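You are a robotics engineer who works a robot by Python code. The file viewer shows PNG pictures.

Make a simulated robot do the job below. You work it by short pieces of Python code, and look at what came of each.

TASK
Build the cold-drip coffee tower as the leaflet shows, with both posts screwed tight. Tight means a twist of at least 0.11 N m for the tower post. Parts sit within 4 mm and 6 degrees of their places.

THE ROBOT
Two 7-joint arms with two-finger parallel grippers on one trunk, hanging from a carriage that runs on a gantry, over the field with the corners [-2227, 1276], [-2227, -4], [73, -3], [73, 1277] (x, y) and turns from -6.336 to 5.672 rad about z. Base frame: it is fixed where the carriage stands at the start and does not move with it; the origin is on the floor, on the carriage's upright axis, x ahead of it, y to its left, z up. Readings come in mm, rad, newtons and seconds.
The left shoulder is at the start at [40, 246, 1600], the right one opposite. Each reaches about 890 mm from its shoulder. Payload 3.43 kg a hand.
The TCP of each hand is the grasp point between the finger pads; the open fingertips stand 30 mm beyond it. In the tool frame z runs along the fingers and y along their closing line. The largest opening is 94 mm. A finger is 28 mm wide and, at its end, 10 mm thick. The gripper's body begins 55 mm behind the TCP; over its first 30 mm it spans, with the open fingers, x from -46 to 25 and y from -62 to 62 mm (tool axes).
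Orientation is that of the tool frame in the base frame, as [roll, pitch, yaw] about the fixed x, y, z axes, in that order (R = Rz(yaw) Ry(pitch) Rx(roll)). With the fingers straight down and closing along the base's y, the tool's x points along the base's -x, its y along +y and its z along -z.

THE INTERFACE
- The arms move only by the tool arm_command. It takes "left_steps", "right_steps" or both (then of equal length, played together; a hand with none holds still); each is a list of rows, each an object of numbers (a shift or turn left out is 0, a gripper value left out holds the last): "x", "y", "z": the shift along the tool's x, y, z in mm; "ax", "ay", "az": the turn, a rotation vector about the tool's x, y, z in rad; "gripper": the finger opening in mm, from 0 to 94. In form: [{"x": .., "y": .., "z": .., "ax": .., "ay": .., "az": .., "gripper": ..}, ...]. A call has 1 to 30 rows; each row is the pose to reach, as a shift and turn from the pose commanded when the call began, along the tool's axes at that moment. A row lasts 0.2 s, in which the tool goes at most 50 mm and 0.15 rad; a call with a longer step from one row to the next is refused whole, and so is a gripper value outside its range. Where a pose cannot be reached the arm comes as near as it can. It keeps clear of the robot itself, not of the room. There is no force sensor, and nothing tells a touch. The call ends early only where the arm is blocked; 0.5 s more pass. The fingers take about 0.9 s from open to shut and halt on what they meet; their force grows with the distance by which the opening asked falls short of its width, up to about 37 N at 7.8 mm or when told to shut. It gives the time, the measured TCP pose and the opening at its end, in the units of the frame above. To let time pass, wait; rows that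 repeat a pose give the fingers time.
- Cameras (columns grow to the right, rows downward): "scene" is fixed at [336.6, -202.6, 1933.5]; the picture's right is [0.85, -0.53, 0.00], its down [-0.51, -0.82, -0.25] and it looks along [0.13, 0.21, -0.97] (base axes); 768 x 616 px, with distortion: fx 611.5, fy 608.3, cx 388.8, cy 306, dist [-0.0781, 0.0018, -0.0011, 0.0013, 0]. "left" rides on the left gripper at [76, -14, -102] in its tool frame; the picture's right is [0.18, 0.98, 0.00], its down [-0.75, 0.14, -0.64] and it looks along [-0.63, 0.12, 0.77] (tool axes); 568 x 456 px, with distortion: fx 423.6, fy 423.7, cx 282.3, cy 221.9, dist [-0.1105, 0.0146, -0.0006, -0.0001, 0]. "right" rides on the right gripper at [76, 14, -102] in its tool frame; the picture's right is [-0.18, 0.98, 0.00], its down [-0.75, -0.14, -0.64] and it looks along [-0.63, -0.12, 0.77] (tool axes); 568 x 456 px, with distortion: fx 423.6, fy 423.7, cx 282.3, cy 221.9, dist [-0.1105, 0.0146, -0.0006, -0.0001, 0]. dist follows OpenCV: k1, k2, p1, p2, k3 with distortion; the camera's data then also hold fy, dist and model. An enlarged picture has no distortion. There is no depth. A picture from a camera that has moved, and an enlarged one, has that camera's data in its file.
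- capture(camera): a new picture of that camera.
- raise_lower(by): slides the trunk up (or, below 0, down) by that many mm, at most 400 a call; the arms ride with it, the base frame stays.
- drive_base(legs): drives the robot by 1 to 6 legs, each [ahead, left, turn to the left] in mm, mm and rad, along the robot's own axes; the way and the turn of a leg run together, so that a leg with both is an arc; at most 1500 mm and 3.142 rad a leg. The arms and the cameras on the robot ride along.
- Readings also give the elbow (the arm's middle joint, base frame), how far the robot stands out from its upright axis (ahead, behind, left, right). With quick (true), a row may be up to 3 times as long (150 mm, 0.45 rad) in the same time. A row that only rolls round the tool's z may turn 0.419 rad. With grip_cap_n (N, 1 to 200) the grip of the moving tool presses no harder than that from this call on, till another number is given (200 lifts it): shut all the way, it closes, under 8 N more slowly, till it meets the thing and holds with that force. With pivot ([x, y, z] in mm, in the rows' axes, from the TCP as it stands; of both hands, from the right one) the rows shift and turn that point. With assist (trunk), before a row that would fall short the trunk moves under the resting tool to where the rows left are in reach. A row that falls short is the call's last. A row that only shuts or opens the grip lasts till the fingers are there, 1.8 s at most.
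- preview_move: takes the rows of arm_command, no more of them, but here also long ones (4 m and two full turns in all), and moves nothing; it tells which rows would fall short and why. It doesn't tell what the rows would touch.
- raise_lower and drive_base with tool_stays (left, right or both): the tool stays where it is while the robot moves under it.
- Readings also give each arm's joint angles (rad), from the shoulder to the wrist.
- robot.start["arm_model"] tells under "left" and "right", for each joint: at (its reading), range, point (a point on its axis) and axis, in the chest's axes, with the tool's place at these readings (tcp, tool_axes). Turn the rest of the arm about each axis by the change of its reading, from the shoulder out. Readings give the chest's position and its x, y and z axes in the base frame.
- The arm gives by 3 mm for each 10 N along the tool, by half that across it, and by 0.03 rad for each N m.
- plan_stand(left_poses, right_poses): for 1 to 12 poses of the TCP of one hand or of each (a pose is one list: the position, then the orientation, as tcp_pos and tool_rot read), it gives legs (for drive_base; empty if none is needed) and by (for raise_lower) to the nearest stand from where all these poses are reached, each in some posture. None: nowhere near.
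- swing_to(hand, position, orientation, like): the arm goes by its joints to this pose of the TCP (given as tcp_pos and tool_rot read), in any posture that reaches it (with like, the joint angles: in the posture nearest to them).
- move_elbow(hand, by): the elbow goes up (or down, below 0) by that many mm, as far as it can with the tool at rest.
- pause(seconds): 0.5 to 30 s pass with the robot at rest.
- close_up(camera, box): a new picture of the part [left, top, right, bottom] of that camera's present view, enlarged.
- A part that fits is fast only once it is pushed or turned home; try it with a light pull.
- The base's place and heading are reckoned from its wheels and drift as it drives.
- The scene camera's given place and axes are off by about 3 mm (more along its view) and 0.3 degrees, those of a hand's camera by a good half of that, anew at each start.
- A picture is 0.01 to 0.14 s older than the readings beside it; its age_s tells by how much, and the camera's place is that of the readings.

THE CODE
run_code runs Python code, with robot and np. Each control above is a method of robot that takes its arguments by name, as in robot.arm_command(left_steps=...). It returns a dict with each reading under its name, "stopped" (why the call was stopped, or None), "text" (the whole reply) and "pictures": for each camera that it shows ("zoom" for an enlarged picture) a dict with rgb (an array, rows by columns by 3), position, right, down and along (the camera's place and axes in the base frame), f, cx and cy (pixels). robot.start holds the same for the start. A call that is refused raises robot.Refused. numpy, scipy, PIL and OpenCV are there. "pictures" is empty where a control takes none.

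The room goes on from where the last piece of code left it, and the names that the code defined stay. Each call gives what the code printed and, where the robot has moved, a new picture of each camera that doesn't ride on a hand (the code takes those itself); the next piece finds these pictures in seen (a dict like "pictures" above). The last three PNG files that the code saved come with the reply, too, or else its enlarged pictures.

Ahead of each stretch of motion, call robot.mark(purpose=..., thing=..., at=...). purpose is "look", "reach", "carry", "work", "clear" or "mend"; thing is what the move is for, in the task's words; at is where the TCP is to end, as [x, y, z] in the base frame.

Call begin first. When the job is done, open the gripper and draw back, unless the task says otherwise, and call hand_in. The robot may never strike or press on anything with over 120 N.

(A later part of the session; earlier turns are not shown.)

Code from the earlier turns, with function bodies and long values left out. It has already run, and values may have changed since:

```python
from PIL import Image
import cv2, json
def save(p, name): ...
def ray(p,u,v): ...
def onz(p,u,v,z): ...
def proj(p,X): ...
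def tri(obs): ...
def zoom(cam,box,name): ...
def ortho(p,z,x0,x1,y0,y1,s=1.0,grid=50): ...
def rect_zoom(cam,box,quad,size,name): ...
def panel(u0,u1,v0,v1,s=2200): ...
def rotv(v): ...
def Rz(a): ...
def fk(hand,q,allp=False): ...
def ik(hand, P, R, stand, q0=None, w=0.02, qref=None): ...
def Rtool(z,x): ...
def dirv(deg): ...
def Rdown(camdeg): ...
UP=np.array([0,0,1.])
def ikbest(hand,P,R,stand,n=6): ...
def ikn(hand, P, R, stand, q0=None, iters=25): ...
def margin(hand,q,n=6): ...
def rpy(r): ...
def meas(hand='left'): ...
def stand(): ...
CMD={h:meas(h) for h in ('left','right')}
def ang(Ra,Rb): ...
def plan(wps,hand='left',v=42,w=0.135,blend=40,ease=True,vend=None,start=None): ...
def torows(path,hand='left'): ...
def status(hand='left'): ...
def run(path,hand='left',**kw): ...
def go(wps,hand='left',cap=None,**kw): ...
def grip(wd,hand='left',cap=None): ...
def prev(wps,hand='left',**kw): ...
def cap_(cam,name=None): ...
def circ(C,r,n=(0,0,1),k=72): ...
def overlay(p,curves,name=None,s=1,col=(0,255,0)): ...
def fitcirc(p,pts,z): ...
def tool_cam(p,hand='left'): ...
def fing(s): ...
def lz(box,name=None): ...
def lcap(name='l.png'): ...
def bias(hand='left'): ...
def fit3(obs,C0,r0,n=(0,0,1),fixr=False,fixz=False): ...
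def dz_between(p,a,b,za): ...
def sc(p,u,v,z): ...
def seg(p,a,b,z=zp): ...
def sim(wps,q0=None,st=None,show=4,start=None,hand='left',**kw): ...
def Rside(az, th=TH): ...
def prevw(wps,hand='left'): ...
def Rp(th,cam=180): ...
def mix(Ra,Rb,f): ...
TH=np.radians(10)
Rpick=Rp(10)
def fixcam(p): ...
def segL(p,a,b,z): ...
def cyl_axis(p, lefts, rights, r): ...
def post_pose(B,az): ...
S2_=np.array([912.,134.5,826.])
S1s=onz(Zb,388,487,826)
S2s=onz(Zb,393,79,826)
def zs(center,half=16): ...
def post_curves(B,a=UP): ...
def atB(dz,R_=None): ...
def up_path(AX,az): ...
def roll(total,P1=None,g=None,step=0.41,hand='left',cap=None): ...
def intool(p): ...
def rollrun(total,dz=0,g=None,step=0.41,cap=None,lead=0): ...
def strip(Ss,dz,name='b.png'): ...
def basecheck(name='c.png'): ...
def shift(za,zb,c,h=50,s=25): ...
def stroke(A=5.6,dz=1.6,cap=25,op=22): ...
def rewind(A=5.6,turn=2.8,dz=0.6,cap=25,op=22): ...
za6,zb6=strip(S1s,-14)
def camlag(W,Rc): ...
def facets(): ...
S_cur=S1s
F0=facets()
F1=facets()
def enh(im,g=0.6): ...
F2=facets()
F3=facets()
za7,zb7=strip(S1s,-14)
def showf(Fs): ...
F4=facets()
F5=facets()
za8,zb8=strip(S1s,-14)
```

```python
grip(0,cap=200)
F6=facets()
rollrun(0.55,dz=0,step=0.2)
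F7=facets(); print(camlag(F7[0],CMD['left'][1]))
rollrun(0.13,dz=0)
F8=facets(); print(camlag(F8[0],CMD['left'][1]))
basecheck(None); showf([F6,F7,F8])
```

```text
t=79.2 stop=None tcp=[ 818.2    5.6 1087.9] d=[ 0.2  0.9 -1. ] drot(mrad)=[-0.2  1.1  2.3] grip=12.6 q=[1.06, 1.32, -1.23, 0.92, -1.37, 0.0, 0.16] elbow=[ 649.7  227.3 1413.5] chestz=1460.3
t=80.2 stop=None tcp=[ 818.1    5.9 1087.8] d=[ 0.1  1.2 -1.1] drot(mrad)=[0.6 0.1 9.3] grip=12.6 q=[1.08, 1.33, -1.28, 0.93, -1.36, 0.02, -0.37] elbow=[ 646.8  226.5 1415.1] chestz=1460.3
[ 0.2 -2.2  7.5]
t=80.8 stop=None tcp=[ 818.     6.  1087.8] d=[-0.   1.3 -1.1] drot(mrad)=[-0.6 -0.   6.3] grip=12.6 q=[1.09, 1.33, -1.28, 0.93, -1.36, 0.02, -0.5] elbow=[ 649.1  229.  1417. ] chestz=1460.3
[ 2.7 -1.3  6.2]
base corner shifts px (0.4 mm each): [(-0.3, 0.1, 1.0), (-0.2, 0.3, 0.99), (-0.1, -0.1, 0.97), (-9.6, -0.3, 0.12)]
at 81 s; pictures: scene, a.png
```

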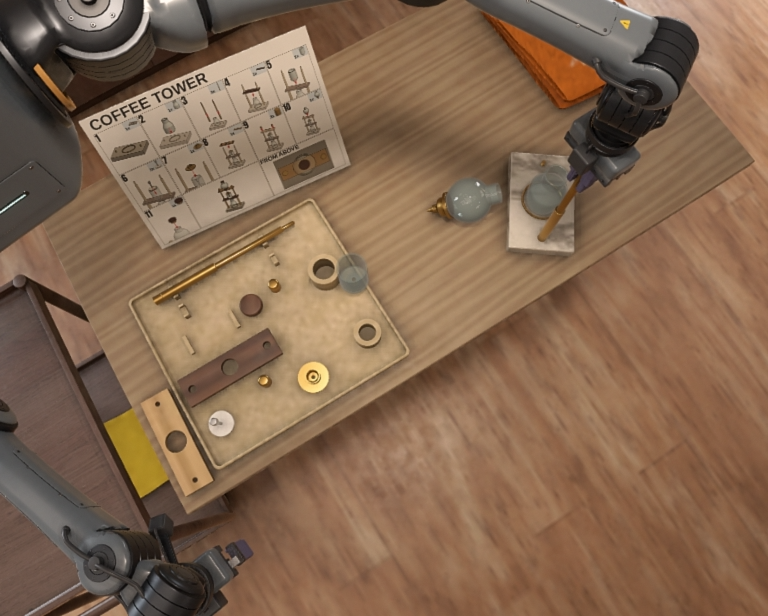

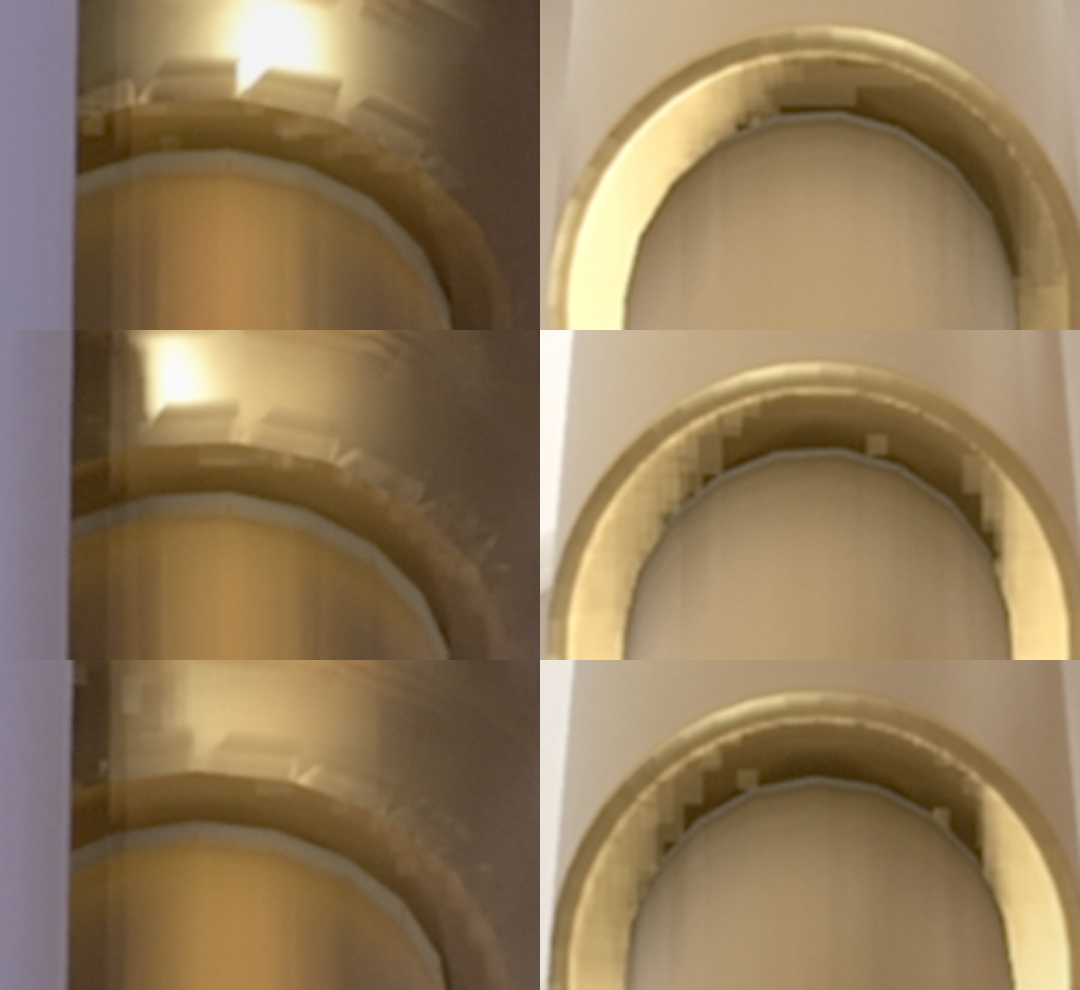

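```python
P,R=CMD['left']; print(P, np.degrees(np.arctan2(R[1,0],R[0,0])))
azc=np.degrees(np.arctan2(R[1,0],R[0,0]))
GB=np.array([229,294.3,805.])-19*Rpick[:,2]
opts={
'A':[(P+[0,0,25]-60*dirv(azc),R,30),([600,-10,1040],Rdown(100),30),([330,60,970],Rdown(170),30),([225,170,930],Rdown(180),30),([240,294,885],Rpick,30)],
}
for k,wp in opts.items():
    prev(wp,blend=80); q=sim(wp,blend=80)
    print(prevw(wp+[(GB,Rpick)]))
```

```text
[ 818.     4.7 1088.9] 1.1875934221633655
32 rows; left hand would fall short: row 20, 21, 22, 23, 24, 25, 26, 27, 28, 29, 30 (row 20: joint 5, 7 at its end (1 is at the shoulder); short by 16.0 mm and 0.07 rad; another posture of the arm reaches the last pose; with assist the robot looks for a place from which the rows are in reach)
0 [ 798.9    4.3 1096.9] 0.0 [1.09, 1.37, -1.29, 1.07, -1.36, 0.01, -0.42] elb [ 651.7  241.  1423.9] wr [ 798.9    4.3 1286.9]
4 [ 722.3    0.4 1097.2] 0.0 [1.08, 1.46, -1.33, 1.45, -1.32, -0.02, 0.27] elb [ 655.7  268.1 1435.4] wr [ 722.3    0.4 1287.2]
8 [ 673.5   -3.7 1074.4] 0.0 [1.05, 1.45, -1.37, 1.59, -1.26, -0.07, 0.95] elb [ 655.1  265.9 1430.7] wr [ 673.5   -3.7 1264.4]
12 [ 624.7   -7.9 1051.5] 0.0 [1.03, 1.41, -1.4, 1.7, -1.21, -0.13, 1.62] elb [ 653.3  255.8 1421.2] wr [ 624.7   -7.9 1241.5]
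16 [ 541.8    5.1 1024.9] 0.0 [0.97, 1.36, -1.43, 1.89, -1.17, -0.26, 2.37] elb [ 649.5  243.  1405.4] wr [ 541.8    5.1 1214.9]
20 [424.1  35.6 994.4] 29.7 [0.09, 1.03, -0.51, 2.03, -1.42, -0.64, 2.95] elb [ 603.6  280.5 1277.1] wr [ 439.    43.3 1174. ]
21 [394.7  43.2 986.8] 57.0 [-0.11, 0.87, -0.31, 2.04, -1.42, -0.79, 2.95] elb [ 569.8  316.7 1234. ] wr [ 417.    63.2 1153.9]
22 [365.4  52.2 979. ] 73.0 [-0.26, 0.67, -0.17, 2.06, -1.42, -0.98, 2.95] elb [ 517.3  353.7 1192.4] wr [ 382.7   83.8 1137. ]
23 [336.5  66.6 970.4] 73.4 [-0.36, 0.44, -0.09, 2.08, -1.42, -1.21, 2.95] elb [ 448.7  386.8 1161.6] wr [ 340.3  102.1 1127.2]
24 [308.1  86.6 961.1] 59.7 [-0.42, 0.29, -0.08, 2.1, -1.42, -1.35, 2.95] elb [ 399.7  406.7 1151.2] wr [ 304.2  116.5 1124.8]
28 [231.5 209.4 915.7] 0.0 [-0.57, 0.62, -0.58, 2.19, -0.61, -1.3, 2.87] elb [ 483.6  443.9 1206. ] wr [ 241.9  209.4 1105.4]
31 [240. 294. 885.] 0.0 [-0.58, 0.9, -0.94, 2.14, -0.06, -0.96, 2.7] elb [ 553.4  429.  1258. ] wr [ 273.   294.  1072.1]
left hand would fall short: row 3, 4, 5 (row 3: joint 7 at its end (1 is at the shoulder); short by 124.0 mm and 0.524 rad; another posture of the arm reaches the last pose; with assist the robot looks for a place from which the rows are in reach)
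at 81 s; pictures: scene
```

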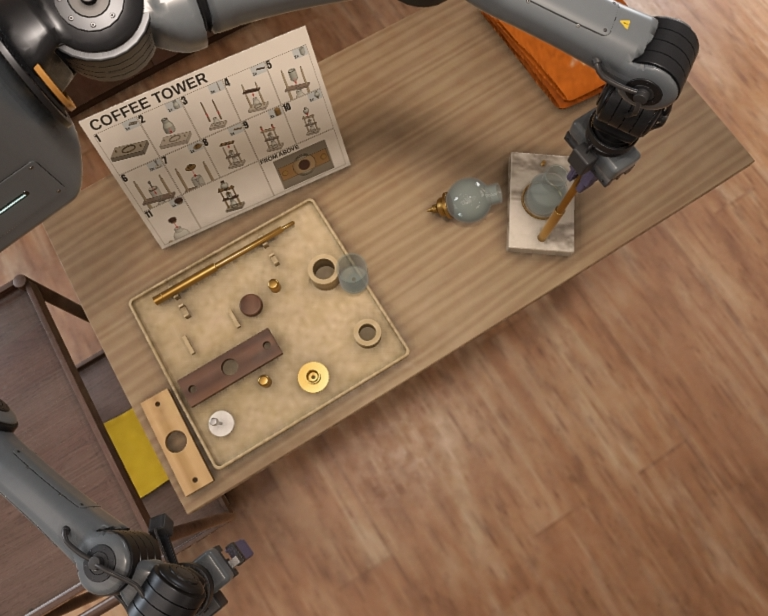

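```python
def fkw(q,hand='left',st=None):
    st=stand() if st is None else st; p,Rt,pts,axs=fk(hand,q,True); Rc=Rz(st[3]); return Rc@p+st[:3],Rc@Rt,(Rc@pts.T).T+st[:3]
def swingsim(q0,q1,n=10):
    for f in np.linspace(0,1,n+1):
        p,Rt,pts=fkw(q0+(q1-q0)*f); print(f'{f:.1f}',p,'tip',p+30*Rt[:,2],'cam',p+Rt@[95,-14,-100],'elb',pts[3],'wr',pts[5])
ex=[(P+[0,0,25]-70*dirv(azc),R,30)]
qe=sim(ex,show=10)
qB,e,pts=ikn('left',[240,294,895],Rpick,stand(),[-1.0,0.1,-0.3,2.1,0,-1,1.7],iters=0); print(np.round(qB,2).tolist(),e,pts[3])
swingsim(qe,qB)
qq=sim([(GB,Rpick),(GB+[0,0,90],Rpick),([290,100,975],Rdown(178)),([540,0,1000],Rdown(170))],q0=qB,start=(np.array([240,294,895.]),Rpick),show=3)
```

```text
0 [ 805.1    4.4 1093.5] 0.0 [1.1, 1.36, -1.3, 1.02, -1.35, 0.02, -0.44] elb [ 650.7  236.3 1421.7] wr [ 805.     4.5 1283.5]
3 [ 748.     3.3 1113.9] 0.0 [1.12, 1.46, -1.32, 1.36, -1.37, -0.01, -0.21] elb [ 655.8  266.7 1438.2] wr [ 748.     3.3 1303.9]
[-1.1, 0.29, -0.23, 2.18, -0.17, -1.01, 1.96] 0.024593095990652625 [ 372.8  576.8 1284.3]
0.0 [ 748.     3.3 1113.9] tip [ 748.     3.3 1083.9] cam [ 842.7   19.2 1213.9] elb [ 655.8  266.7 1438.2] wr [ 748.     3.3 1303.9]
0.1 [ 681.7  -29.2 1046.6] tip [ 681.9  -29.4 1016.6] cam [ 774.9   -7.5 1147. ] elb [ 648.8  240.6 1403.9] wr [ 680.6  -27.9 1236.6]
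0.2 [597.2 -38.9 978.4] tip [595.9 -39.8 948.5] cam [ 692.3   -5.3 1073.5] elb [ 636.1  228.7 1359.7] wr [ 605.1  -32.8 1168.2]
0.3 [502.8 -26.2 920.7] tip [499. -28. 891.] cam [ 599.5   24.6 1006.2] elb [ 617.5  233.6 1311.3] wr [ 526.9  -14.4 1108.8]
0.4 [408.9   3.1 881.1] tip [402.2   0.3 852. ] cam [500.9  75.1 955.8] elb [ 593.4  256.  1264.8] wr [ 451.8   21.1 1065.3]
0.5 [326.   41.4 861.2] tip [316.6  37.5 832.9] cam [402.1 135.3 929.2] elb [ 564.1  294.7 1226.4] wr [ 385.4   66.2 1039.9]
0.6 [262.2  82.6 857.1] tip [251.3  77.6 829.7] cam [309.8 192.1 927.5] elb [ 530.5  346.4 1201.2] wr [ 331.7  114.  1031.1]
0.7 [222.7 124.6 862.2] tip [211.5 118.9 835. ] cam [232.3 235.2 945.3] elb [ 493.5  406.3 1193.2] wr [ 293.7  160.6 1034.7]
0.8 [208.3 170.4 870.6] tip [198.2 164.9 842.9] cam [178.2 259.9 972.1] elb [ 454.2  468.7 1204.6] wr [ 272.2  205.  1046.1]
0.9 [215.9 225.3 880.3] tip [208.  221.6 851.6] cam [154.4 270.7 996. ] elb [ 413.6  527.5 1235.6] wr [ 266.1  248.7 1062.1]
1.0 [240. 294. 895.] tip [234.8 294.  865.5] cam [ 163.8  280.  1010. ] elb [ 372.8  576.8 1284.3] wr [ 273.   294.  1082.1]
0 [237.8 294.1 874.6] 0.0 [-1.05, 0.3, -0.26, 2.11, -0.15, -0.98, 1.97] elb [ 377.7  568.2 1272.5] wr [ 270.8  294.1 1061.7]
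3 [233.1 291.6 893.4] 0.0 [-1.05, 0.38, -0.32, 2.17, -0.12, -1.01, 2.03] elb [ 400.6  564.9 1276.5] wr [ 266.1  291.6 1080.5]
6 [260.9 198.1 944.1] 0.0 [-0.89, 0.14, -0.1, 2.3, -0.49, -1.37, 2.08] elb [ 331.2  536.9 1225.6] wr [ 277.6  197.9 1133.3]
9 [307.2  96.  975.8] 0.0 [-0.6, -0.08, 0.04, 2.26, -0.46, -1.67, 1.79] elb [ 271.2  450.2 1163.2] wr [ 307.3   96.  1165.8]
12 [418.7  48.5 987.9] 0.0 [-0.33, -0.2, 0.38, 2.16, -0.28, -1.78, 1.2] elb [ 251.   364.4 1134.8] wr [ 418.7   48.5 1177.9]
15 [526.7   5.3 998.7] 0.0 [-0.05, -0.09, 0.59, 1.94, -0.18, -1.85, 0.86] elb [ 303.7  281.7 1120.5] wr [ 526.7    5.3 1188.7]
16 [ 540.    0. 1000.] 0.0 [-0.03, -0.07, 0.6, 1.91, -0.16, -1.85, 0.83] elb [ 313.2  273.2 1120.6] wr [ 540.   -0. 1190.]
at 81 s; pictures: none, as the robot has not moved
```

```python
qM,e,pts=ikn('left',[480,30,1010],Rdown(170),stand(),[-0.25,0.15,0.2,2.05,0.1,-1.75,0.9],iters=0); print(np.round(qM,2).tolist(),e,pts[3])
swingsim(qe,qM)
wp2=[([250,130,950],Rdown(180),30),([228,220,915],Rp(4),30),([240,294,885],Rpick,30)]
qq=sim(wp2,q0=qM,start=(np.array([480,30,1010.]),Rdown(170)),show=2,blend=60)
```

```text
[-0.23, -0.04, 0.37, 2.1, 0.15, -1.87, 0.77] 0.00019812056904380227 [ 308.5  339.4 1123.7]
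0.0 [ 748.     3.3 1113.9] tip [ 748.     3.3 1083.9] cam [ 842.7   19.2 1213.9] elb [ 655.8  266.7 1438.2] wr [ 748.     3.3 1303.9]
0.1 [ 689.6 -100.2 1095.3] tip [ 692.  -105.5 1065.8] cam [ 776.8  -71.8 1199.3] elb [ 647.1  226.5 1407.8] wr [ 674.2  -66.2 1281.6]
0.2 [ 610.7 -185.  1087.4] tip [ 613.4 -196.3 1059.7] cam [ 696.8 -134.3 1183.5] elb [ 630.8  196.1 1368.8] wr [ 593.7 -113.6 1262.6]
0.3 [ 530.5 -244.8 1093.8] tip [ 532.6 -261.3 1068.8] cam [ 616.6 -167.2 1169.8] elb [ 607.4  177.1 1324.2] wr [ 517.3 -140.4 1252. ]
0.4 [ 467.9 -278.9 1110.8] tip [ 470.  -299.1 1088.8] cam [ 545.9 -174.8 1158.9] elb [ 577.6  170.6 1277.5] wr [ 454.5 -150.8 1250.6]
0.5 [ 435.  -288.7 1128.4] tip [ 438.5 -310.7 1108.4] cam [ 489.1 -162.8 1149.2] elb [ 542.   176.6 1232.1] wr [ 412.6 -149.2 1255.5]
0.6 [ 432.7 -274.8 1134.2] tip [ 438.7 -296.4 1114.2] cam [ 446.4 -137.  1139.8] elb [ 501.6  194.2 1191.3] wr [ 394.6 -138.3 1260.8]
0.7 [ 451.3 -235.7 1120.2] tip [ 459.6 -254.2 1098.1] cam [ 415.8 -102.1 1130.5] elb [ 457.1  221.9 1158. ] wr [ 399.2 -118.2 1260.1]
0.8 [ 474.9 -169.5 1087.2] tip [ 483.5 -182.8 1061.7] cam [ 395.6  -61.3 1122.1] elb [ 409.4  257.2 1134.6] wr [ 420.7  -85.9 1249. ]
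0.9 [ 487.7  -78.4 1045.5] tip [ 493.6  -84.9 1016.8] cam [ 385.1  -16.5 1115.3] elb [ 359.5  297.5 1122.8] wr [ 450.9  -37.5 1227.4]
1.0 [ 480.   30. 1010.] tip [480.  30. 980.] cam [ 384.    32.7 1110. ] elb [ 308.5  339.4 1123.7] wr [ 480.   30. 1200.]
0 [ 461.8   37.9 1005.2] 0.0 [-0.28, -0.04, 0.31, 2.13, 0.17, -1.85, 0.81] elb [ 304.9  356.5 1126.7] wr [ 461.8   37.9 1195.2]
2 [388.8  69.7 986.2] 0.0 [-0.48, 0.0, 0.08, 2.22, 0.22, -1.75, 1.05] elb [ 304.7  419.4 1145.5] wr [ 388.8   69.7 1176.2]
4 [315.8 101.4 967.2] 0.0 [-0.6, 0.16, -0.2, 2.25, 0.26, -1.63, 1.4] elb [ 345.2  460.6 1166.7] wr [ 315.8  101.4 1157.2]
6 [254.1 141.8 946.1] 0.0 [-0.61, 0.37, -0.51, 2.24, 0.31, -1.53, 1.77] elb [ 406.9  464.7 1181.9] wr [ 255.1  141.8 1136.1]
8 [232.3 211.6 918.2] 0.0 [-0.8, 0.39, -0.53, 2.21, 0.32, -1.31, 1.77] elb [ 405.3  513.3 1218.3] wr [ 244.3  211.6 1107.8]
10 [237.9 280.9 890.3] 0.0 [-1.08, 0.17, -0.21, 2.16, -0.1, -1.05, 1.79] elb [ 336.1  576.4 1276. ] wr [ 267.4  280.9 1078. ]
11 [240. 294. 885.] 0.0 [-1.1, 0.22, -0.2, 2.14, -0.17, -1.0, 1.89] elb [ 352.7  578.1 1281.2] wr [ 273.   294.  1072.1]
at 81 s; pictures: none, as the robot has not moved
```

```python
RpB=Rp(10,0)
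def Rside2(az,th=TH): return Rtool(-dirv(az)*np.cos(th)-UP*np.sin(th),UP)
for azs in (135,150):
  Rs2=Rside2(azs); PhB=S2_+[0,0,133]+19*dirv(azs)
  wpa=[(P+[0,0,10]-70*dirv(azc),R,30),([480,170,1000],Rdown(0),30),([245,294,885],RpB,30)]
  wpb=[(GB,RpB),(GB+[0,0,110],RpB),([480,200,1020],mix(RpB,Rs2,0.3)),(PhB+[-60,40,45],Rs2),(PhB,Rs2)]
  wpc=[(S2_+[0,0,234]+22*dirv(azs),Rside2(azs,np.radians(36))),(S2_+[0,0,279]+10*dirv(azs),Rside2(azs,np.radians(62))),(S2_+[0,0,284],Rdown(azs+180))]
  print(prevw(wpa+wpb+wpc))
qq=sim(wpa+wpb+wpc,show=3,blend=60)
```

```text
every row is in reach
every row is in reach
0 [ 797.5    4.3 1091.8] 0.0 [1.08, 1.37, -1.3, 1.07, -1.35, 0.02, -0.41] elb [ 651.5  240.8 1422.4] wr [ 797.5    4.3 1281.8]
3 [ 687.8   40.7 1076.7] 0.0 [0.95, 1.58, -1.33, 1.68, -1.2, -0.04, -0.01] elb [ 657.   303.4 1449.7] wr [ 687.8   40.7 1266.7]
6 [ 587.   103.4 1039.5] 0.0 [0.82, 1.67, -1.43, 2.06, -0.99, -0.21, 0.22] elb [ 655.1  330.1 1465.3] wr [ 587.   103.4 1229.5]
9 [ 486.3  165.2 1001.2] 0.0 [0.66, 1.61, -1.56, 2.29, -0.8, -0.51, 0.35] elb [ 655.9  319.9 1446.7] wr [ 486.2  165.2 1191.2]
12 [385.4 219.9 953.7] 0.0 [0.46, 1.41, -1.67, 2.32, -0.52, -0.76, 0.3] elb [ 648.5  295.1 1383.1] wr [ 398.7  219.9 1143.2]
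15 [284.5 273.2 904.3] 0.0 [0.24, 1.13, -1.75, 2.22, -0.14, -0.92, 0.08] elb [ 613.1  290.9 1292.4] wr [ 311.9  273.2 1092.3]
18 [232.8 294.3 842.1] 0.0 [0.12, 0.91, -1.74, 1.99, 0.01, -0.9, -0.03] elb [ 567.6  297.4 1230.1] wr [ 265.8  294.3 1029.2]
21 [259.8 283.8 939.8] 0.0 [0.12, 1.12, -1.69, 2.33, -0.03, -1.07, -0.05] elb [ 609.4  308.2 1287. ] wr [ 284.3  285.8 1128.2]
24 [367.2 242.9 980.7] 0.0 [0.2, 1.39, -1.53, 2.45, -0.36, -1.1, 0.12] elb [ 644.8  310.9 1370.9] wr [ 353.2  255.  1169.8]
25 [404.  228.9 993.5] 2.4 [-0.12, 1.46, -1.13, 2.46, -0.48, -1.09, 0.14] elb [ 649.2  324.5 1394.2] wr [ 377.8  244.  1179.1]
26 [ 441.   215.2 1006. ] 3.9 [-0.38, 1.54, -0.8, 2.46, -0.53, -1.06, 0.16] elb [ 653.6  323.  1421.3] wr [ 402.9  233.7 1187.9]
27 [ 479.2  204.9 1014.3] 0.0 [-0.37, 1.65, -0.82, 2.46, -0.44, -1.03, 0.11] elb [ 656.9  309.5 1457.4] wr [ 428.1  229.  1195.7]
30 [ 601.4  194.5 1014.5] 0.0 [-0.55, 1.69, -0.99, 2.27, 0.67, -1.13, -0.84] elb [ 656.9  309.4 1463. ] wr [ 492.2  243.2 1162.2]
33 [ 725.3  189.  1009. ] 0.0 [-0.53, 1.48, -1.05, 1.87, 1.21, -0.99, -1.4] elb [ 648.   345.9 1403. ] wr [ 576.8  262.9 1101.6]
36 [843.8 175.5 994.4] 0.0 [-0.4, 1.23, -1.02, 1.26, 1.21, -0.74, -1.41] elb [ 620.8  366.1 1326.5] wr [ 681.8  269.  1027.3]
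39 [894.6 144.6 997. ] 0.0 [-0.38, 1.38, -0.94, 1.28, 0.78, -0.68, -1.11] elb [ 641.2  345.4 1372.1] wr [ 739.7  234.  1061.3]
42 [ 895.8  143.8 1070.6] 0.0 [-0.41, 1.9, -1.02, 1.59, 0.28, -0.45, -0.54] elb [ 650.   281.8 1530.3] wr [ 774.8  213.7 1199.4]
45 [ 904.3  138.9 1103.7] 0.0 [-0.36, 2.01, -0.93, 1.47, -0.05, 0.13, -0.44] elb [ 639.3  268.1 1567.4] wr [ 836.3  178.2 1276.7]
48 [ 911.2  135.  1109.5] 0.0 [-0.69, 1.95, -0.54, 1.1, -0.36, 0.7, -0.55] elb [ 646.   237.5 1528.9] wr [ 903.5  139.4 1299.3]
49 [ 912.   134.5 1110. ] 0.0 [-0.79, 1.95, -0.47, 1.03, -0.38, 0.78, -0.56] elb [ 646.2  229.2 1520.8] wr [ 912.   134.5 1300. ]
at 81 s; pictures: scene
```

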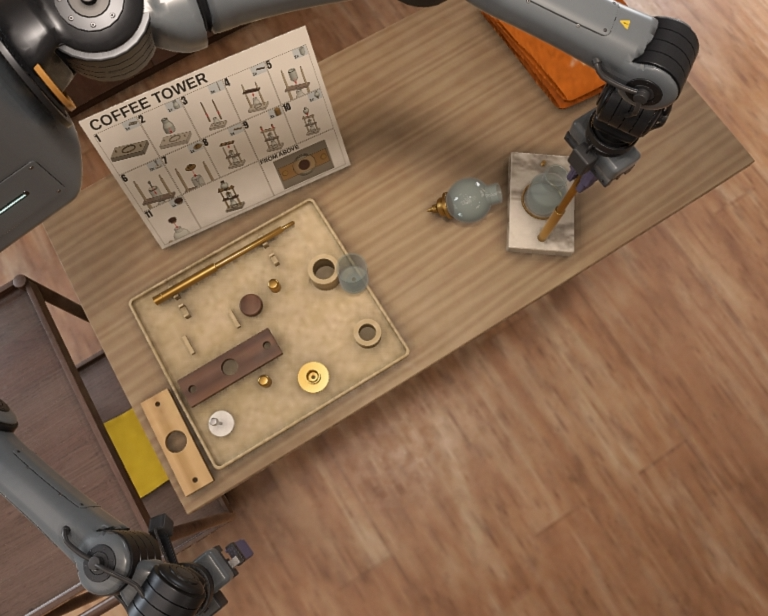

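```python
robot.mark(purpose='clear', thing='tower post', at=[748,3,1099])
grip(30)
robot.mark(purpose='reach', thing='tower post', at=[232,294,824])
wpa=[(P+[0,0,5]-70*dirv(azc),R,30),([480,170,1000],Rdown(0),30),([243,294,880],RpB,30)]
prev(wpa,blend=50)
go(wpa,blend=50)
L13=lcap(); Lp=lz([180,0,440,208],'a.png')
```

```text
t=81.5 stop=None tcp=[ 818.     6.  1087.8] d=[-0.   1.3 -1.1] drot(mrad)=[-0.6 -1.  -4.7] grip=30.5 q=[1.09, 1.33, -1.29, 0.93, -1.36, 0.02, -0.51] elbow=[ 649.1  229.  1417. ] chestz=1460.3
18 rows; every row is in reach
t=85.6 stop=None tcp=[243.3 294.9 880.2] d=[0.3 0.9 0.2] drot(mrad)=[ 1.6 -0.5  2.7] grip=30.5 q=[0.34, 0.96, -1.98, 2.13, 0.04, -0.95, 0.08] elbow=[ 586.3  261.7 1251.8] chestz=1460.2
at 86 s; pictures: scene, l.png, a.png
```

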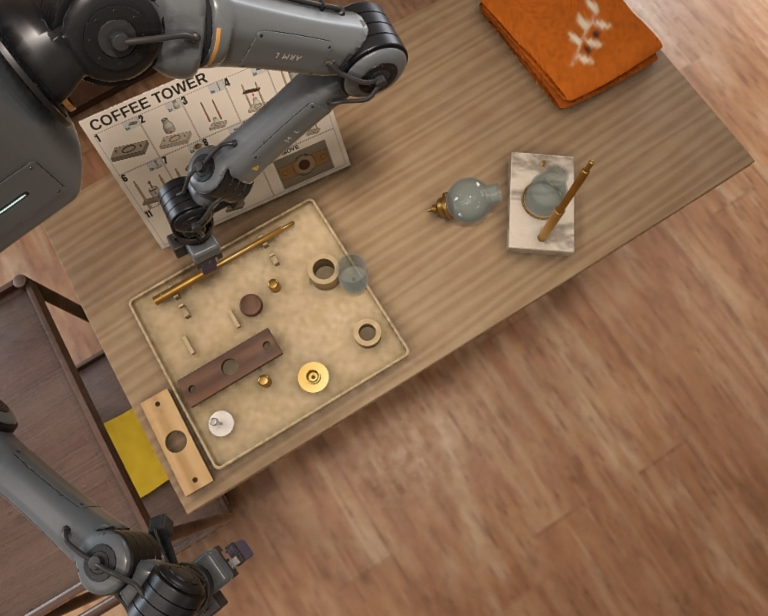

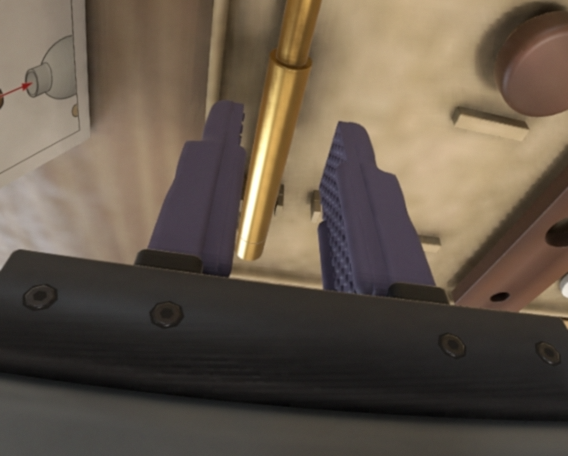

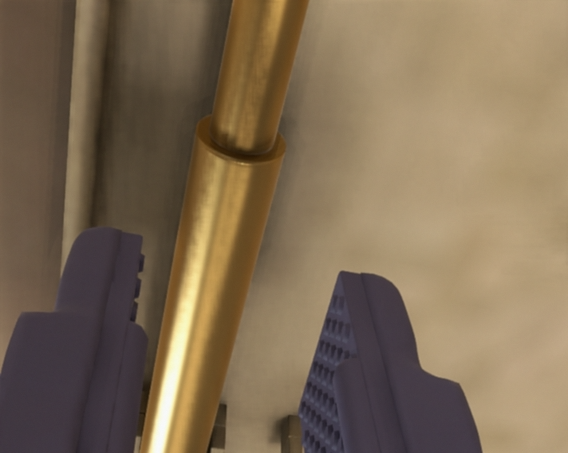

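```python
for z in (803,805,807): print(z,segL(Lp,(196,128),(286,151),z),segL(Lp,(143,440),(207,450),z),segL(L13,(237,253),(260,256),z), onz(Lp,240,163,z+9))
GB=np.array([229,294.3,805.])-19*RpB[:,2]
go([(GB+[-0.2,-0.8,0],RpB,30)],v=25)
grip(0,cap=200)
L14=lcap(); Lp3=lz([200,0,400,160],'a.png'); Lp4=lz([190,120,390,290],'b.png')
```

```text
803 (array([246.7, 295.5, 803. ]), 18.46) (array([155.4, 295.7, 803. ]), 17.94) (array([105.1, 295.7, 803. ]), 15.39) [246.8 295.6 812. ]
805 (array([247.8, 295.7, 805. ]), 18.24) (array([157.6, 295.8, 805. ]), 17.72) (array([107.9, 295.9, 805. ]), 15.2) [247.9 295.8 814. ]
807 (array([248.9, 295.9, 807. ]), 18.01) (array([159.7, 296. , 807. ]), 17.5) (array([110.7, 296.1, 807. ]), 15.02) [249.1 296.  816. ]
t=86.7 stop=None tcp=[232.5 293.5 824.6] d=[0.4 0.  0.9] drot(mrad)=[ 1.6 -0.5  2.7] grip=30.5 q=[0.3, 0.85, -1.95, 1.92, 0.02, -0.87, 0.11] elbow=[ 559.3  258.  1221.5] chestz=1460.2
t=87.5 stop=None tcp=[232.7 293.9 824.6] d=[0.6 0.4 0.9] drot(mrad)=[ 1.6 -0.5  2.7] grip=17.2 q=[0.3, 0.85, -1.95, 1.92, 0.02, -0.87, 0.11] elbow=[ 556.2  257.2 1222.9] chestz=1460.2
at 88 s; pictures: scene, l.png, a.png, b.png
```

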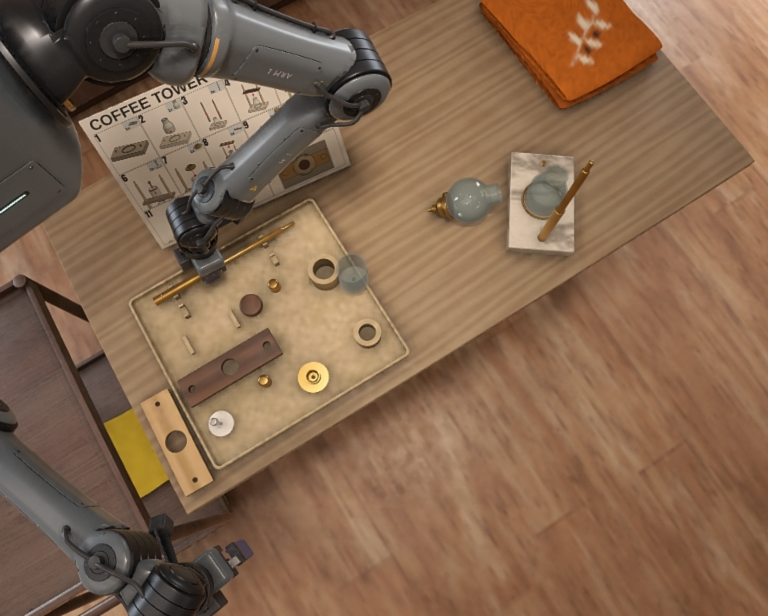

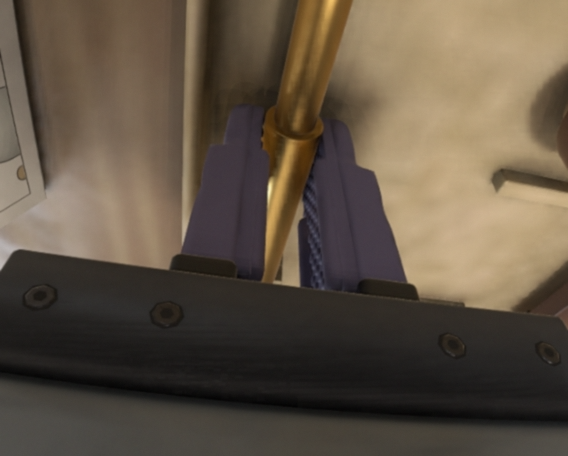

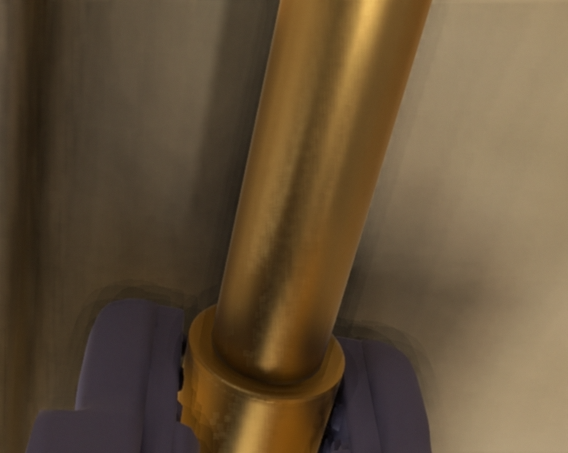

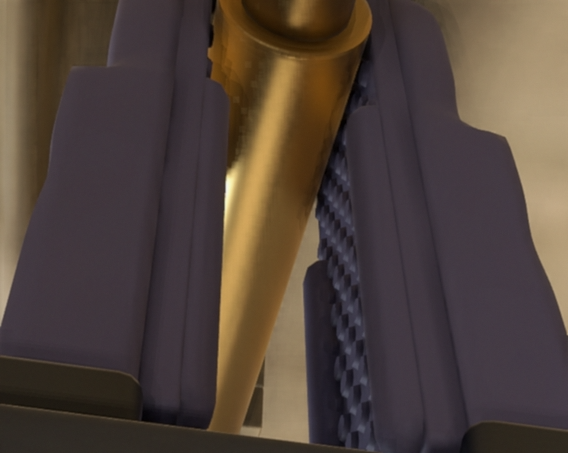

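```python
Pg,Rg_=Lp3['pose']; print(Pg, onz(Lp3,262,400,814))
b=Rg_.T@(np.array([112.2,Pg[1],805.])-Pg); b[1]=0; a=Rg_.T@np.array([1.,0,0]); a[1]=0
HOLD={'b':b,'a':a}; print(HOLD)
Ph,Rh=post_pose(S2_+[0,0,12],140); Ph=Ph+[0,-1.0,0]; print(Ph)
P=CMD['left'][0]
wp=[(P+[0,0,110],RpB),([490,225,1010],mix(RpB,Rh,0.25)),(Ph+[-45,45,55],Rh),(Ph,Rh)]
prev(wp,blend=50,v=40,w=0.125); q=sim(wp,blend=50,v=40,w=0.125)
for P_,R_,g in plan(wp,blend=50,v=40,w=0.125)[::2]: print(P_+R_@HOLD['b'], P_+R_@(HOLD['b']+310*HOLD['a']), P_+R_@[-46,0,-70])
```

```text
[232.7 293.9 825.1] [246.2 295.1 814. ]
{'b': array([-115.2,    0. ,   40.6]), 'a': array([ 1. ,  0. , -0.2])}
[896.6 146.4 958.5]
24 rows; every row is in reach
0 [232.1 293.5 843. ] 0.0 [0.28, 0.89, -1.93, 1.99, 0.03, -0.9, 0.08] elb [ 566.2  264.3 1230. ] wr [ 265.1  293.5 1030.1]
4 [291.4 277.7 951.3] 0.0 [0.28, 1.21, -1.84, 2.38, -0.0, -1.06, -0.06] elb [ 625.3  294.4 1316. ] wr [ 308.2  282.9 1140.4]
8 [435.  239.6 993.7] 0.0 [0.32, 1.61, -1.71, 2.45, -0.12, -0.94, -0.16] elb [ 654.7  329.5 1442. ] wr [ 413.2  259.3 1181.4]
12 [ 575.1  217.1 1010.8] 0.0 [0.22, 1.75, -1.73, 2.32, 0.45, -0.93, -0.73] elb [ 652.4  341.9 1487.7] wr [ 495.9  265.7 1176.5]
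16 [ 713.   204.3 1012.1] 0.0 [0.07, 1.59, -1.76, 1.93, 1.13, -0.85, -1.23] elb [ 653.7  335.1 1436.5] wr [ 584.3  291.4 1121.5]
20 [ 847.2  186.9 1006.8] 0.0 [-0.04, 1.31, -1.67, 1.18, 1.35, -0.75, -1.23] elb [ 633.   336.4 1342.1] wr [ 703.8  307.1 1040.1]
23 [896.6 146.4 958.5] 0.0 [0.02, 1.11, -1.57, 0.75, 1.05, -0.6, -0.99] elb [ 604.7  322.3 1281.2] wr [753.2 266.7 991.4]
[111.6 293.5 823. ] [421.6 293.5 822.8] [199.  293.5 920. ]
[117.8 291.8 895.4] [427.8 291.8 895.2] [205.2 291.8 992.4]
[173.2 280.7 920.9] [481.9 271.4 947.6] [ 251.8  281.3 1025. ]
[249.  264.7 929.8] [552.6 245.3 989.1] [ 316.4  266.5 1041.5]
[326.1 248.  939.1] [ 621.   220.2 1030.6] [ 381.6  251.9 1057.1]
[405.6 234.8 940. ] [ 684.4  198.6 1070.5] [ 445.5  242.2 1064. ]
[492.6 228.5 921.5] [ 733.8  184.5 1111.2] [ 506.2  243.7 1050.3]
[583.4 220.  905.9] [ 774.8  175.9 1145.7] [ 570.9  245.3 1033.3]
[676.8 208.7 895.6] [ 809.2  172.2 1173.5] [ 640.1  245.6 1015.2]
[771.5 194.8 891.2] [ 839.1  173.2 1192.9] [713.9 244.2 997.3]
[862.3 174.1 886.3] [ 863.1  173.9 1196.3] [788.2 236.3 973.8]
[904.8 140.7 846.8] [ 904.8  140.7 1156.8] [830.5 203.1 934.1]
at 88 s; pictures: scene
```

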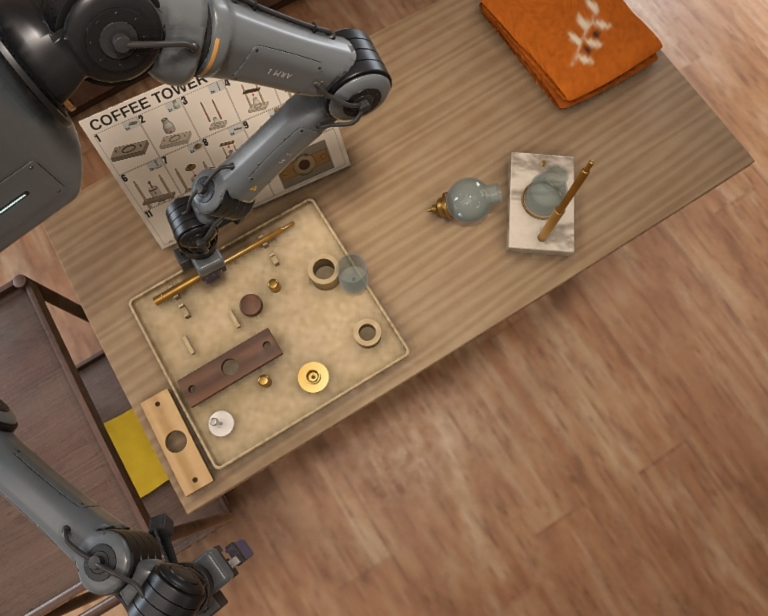

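```python
robot.mark(purpose='carry', thing='tower post', at=[897,146,936])
go(wp,blend=50,v=40,w=0.125)
L15=lcap()
z1=zs(S2s+[0,0,12]); z2=zs(S2s+[0,0,146]); z3=zs(S2s+[0,0,310])
cv=post_curves(S2s+[0,0,12])+[circ(S2s,3),circ(S2s-[0,0,14],4)]
overlay(z1,cv,'a.png');overlay(z2,cv,'b.png');overlay(z3,cv,'c.png');
```

```text
t=92.8 stop=None tcp=[897.7 148.7 959. ] d=[1.1 2.3 0.5] drot(mrad)=[ 1.  -2.4  2.5] grip=17.1 q=[0.23, 1.12, -1.99, 0.76, 1.03, -0.8, -0.82] elbow=[ 612.2  300.8 1292.1] chestz=1460.9
at 93 s; pictures: scene, a.png, b.png, c.png
```

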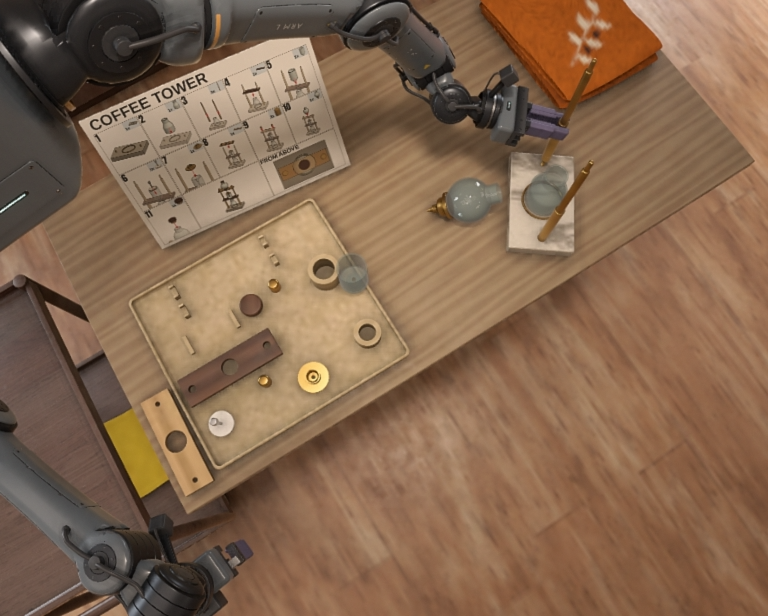

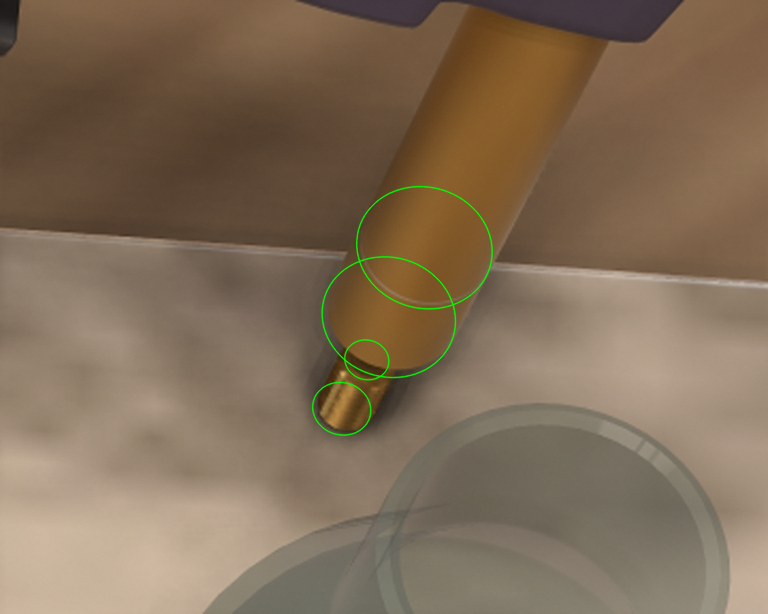

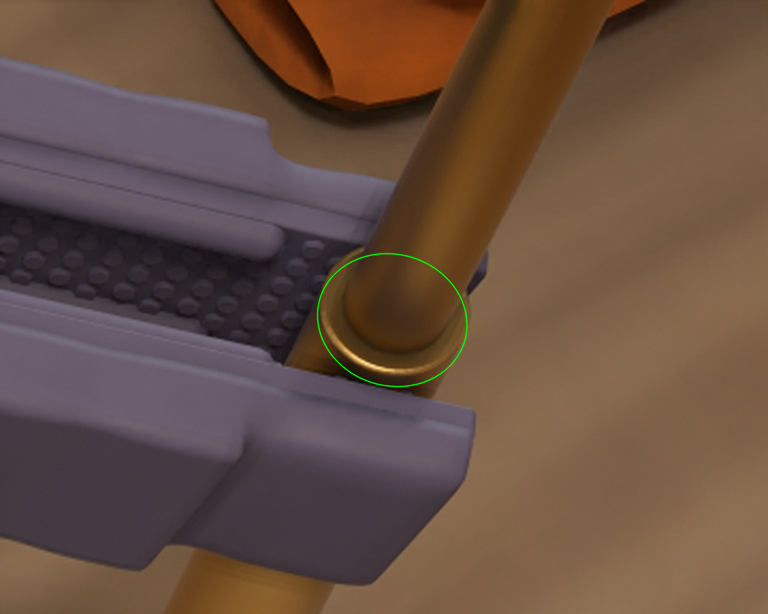

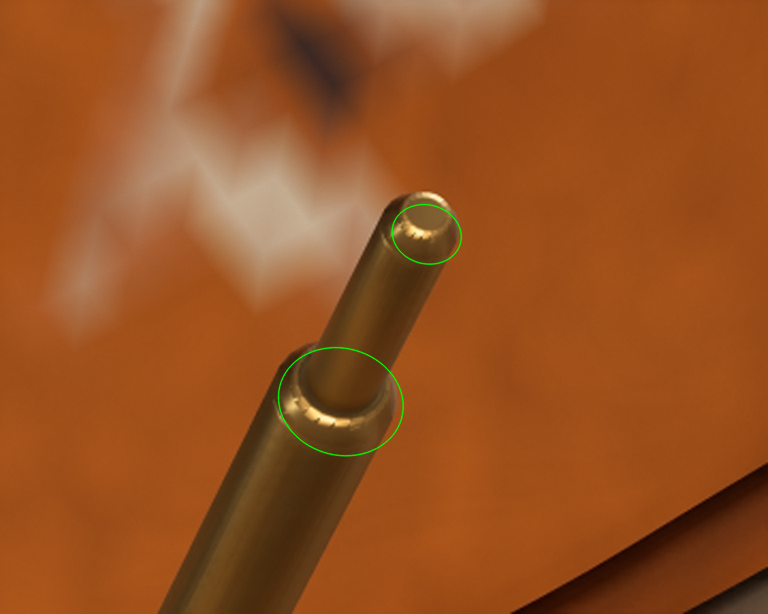

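```python
P,R=CMD['left']; Rfix=R
B0=P+R@HOLD['b']+0.6*dirv(210)
go([atB(3),atB(-6),atB(-12)],v=5,ease=False)
z1=zs(S2s+[0,0,12]); z2=zs(S2s+[0,0,146]); z3=zs(S2s+[0,0,300])
cv=post_curves(S2s+[0,0,-10])+[circ(S2s-[0,0,14],4)]
overlay(z1,cv,'a.png');overlay(z2,cv,'b.png');overlay(z3,cv,'c.png'); Lp6=lz([190,120,390,290]); print(Lp6['pose'][0]-CMD['left'][0])
```

```text
t=94.1 stop=None tcp=[897.6 149.2 937. ] d=[1.5 3.1 2.5] drot(mrad)=[-1.7 -2.7  2.7] grip=17.1 q=[0.18, 1.03, -1.97, 0.61, 0.97, -0.78, -0.72] elbow=[ 592.5  302.2 1262.9] chestz=1461.1
[1.3 2.9 3.2]
at 94 s; pictures: scene, a.png, b.png, c.png
```

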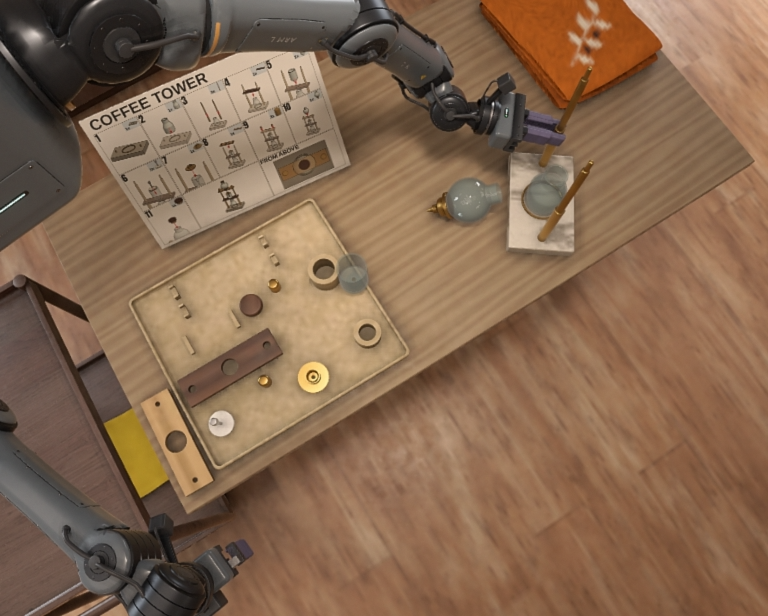

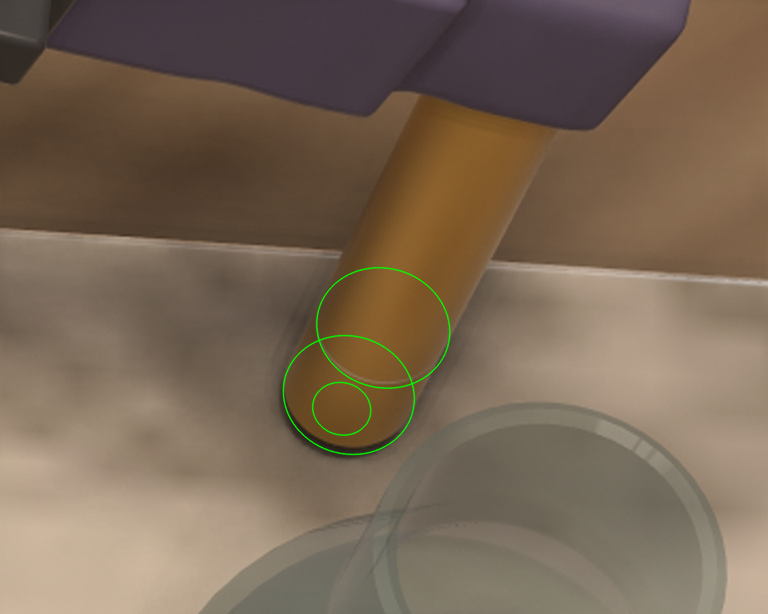

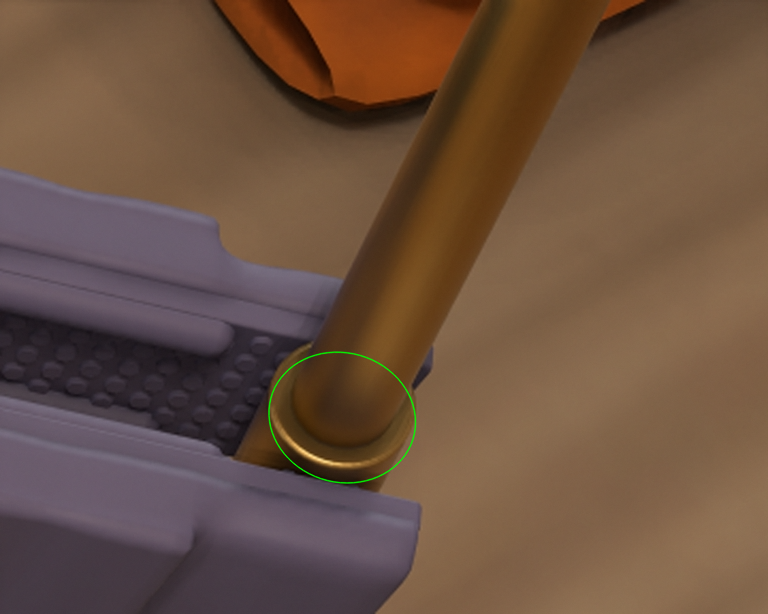

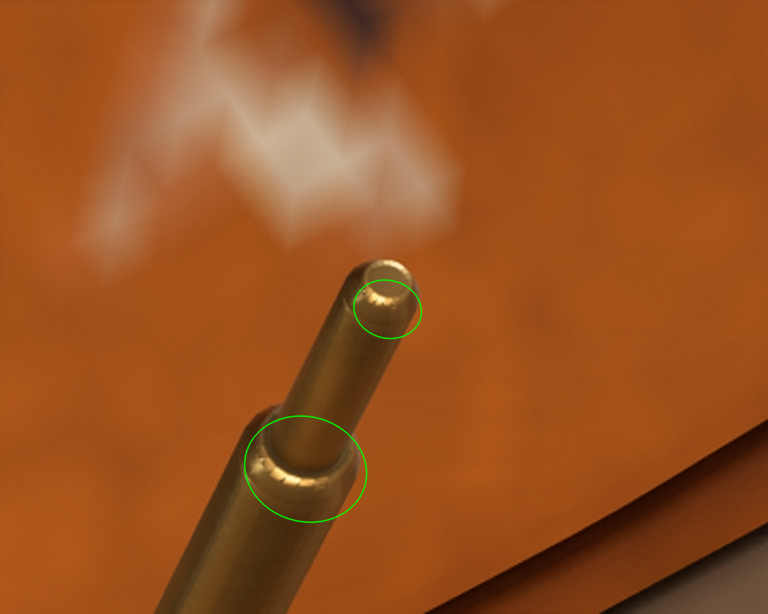

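```python
basecheck(None)
robot.mark(purpose='clear', thing='tower post', at=[897,148,937])
p_,r_=atB(-10)
run([(p_,r_,27)]*4)
z1=zs(S2s+[0,0,12]); z2=zs(S2s+[0,0,146]); z3=zs(S2s+[0,0,300])
overlay(z1,cv,'a.png');overlay(z3,cv,'c.png'); L11=lcap(); basecheck(None)
AX2=np.array([913.,135.5,0]); azs=140
wp=[(AX2+[0,0,1060]+22*dirv(azs),Rside2(azs,np.radians(36)),44),(AX2+[0,0,1105]+10*dirv(azs),Rside2(azs,np.radians(62)),44),(AX2+[0,0,1110],Rdown(azs+180),36)]
prev(wp,blend=20); q=sim(wp,blend=20)
```

```text
base corner shifts px (0.4 mm each): [(-0.2, 0.4, 0.99), (-0.1, -0.8, 1.0), (-2.4, -0.2, 0.74), (-2.4, -0.8, 0.98)]
t=94.9 stop=None tcp=[896.5 147.6 935.6] d=[ 0.4  1.5 -0.9] drot(mrad)=[-1.7 -2.7  1.7] grip=27.0 q=[0.18, 1.03, -1.97, 0.61, 0.97, -0.78, -0.73] elbow=[ 596.3  299.5 1263.8] chestz=1460.8
base corner shifts px (0.4 mm each): [(-0.2, 0.4, 0.99), (-0.1, -0.8, 1.0), (-2.3, -0.0, 0.73), (-2.4, -0.8, 0.98)]
12 rows; every row is in reach
0 [896.1 146.6 954.2] 0.0 [0.23, 1.16, -1.94, 0.83, 0.99, -0.72, -0.84] elb [ 617.6  300.6 1301.7] wr [754.7 265.3 999.2]
4 [ 898.8  147.4 1073.2] 0.0 [0.46, 1.83, -1.66, 1.54, 0.26, -0.24, -0.94] elb [ 646.9  358.  1510.2] wr [ 793.5  235.8 1204.3]
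8 [ 908.5  139.3 1107.1] 0.0 [0.4, 1.8, -1.16, 1.29, -0.62, 0.27, -1.04] elb [ 650.2  338.2 1510.9] wr [ 867.3  173.9 1289.3]
11 [ 913.   135.5 1110. ] 0.0 [1.02, 1.37, -1.18, 0.47, -1.41, 0.09, -1.73] elb [ 651.4  241.9 1420.7] wr [ 913.   135.5 1300. ]
at 95 s; pictures: scene, a.png, c.png, l.png
```

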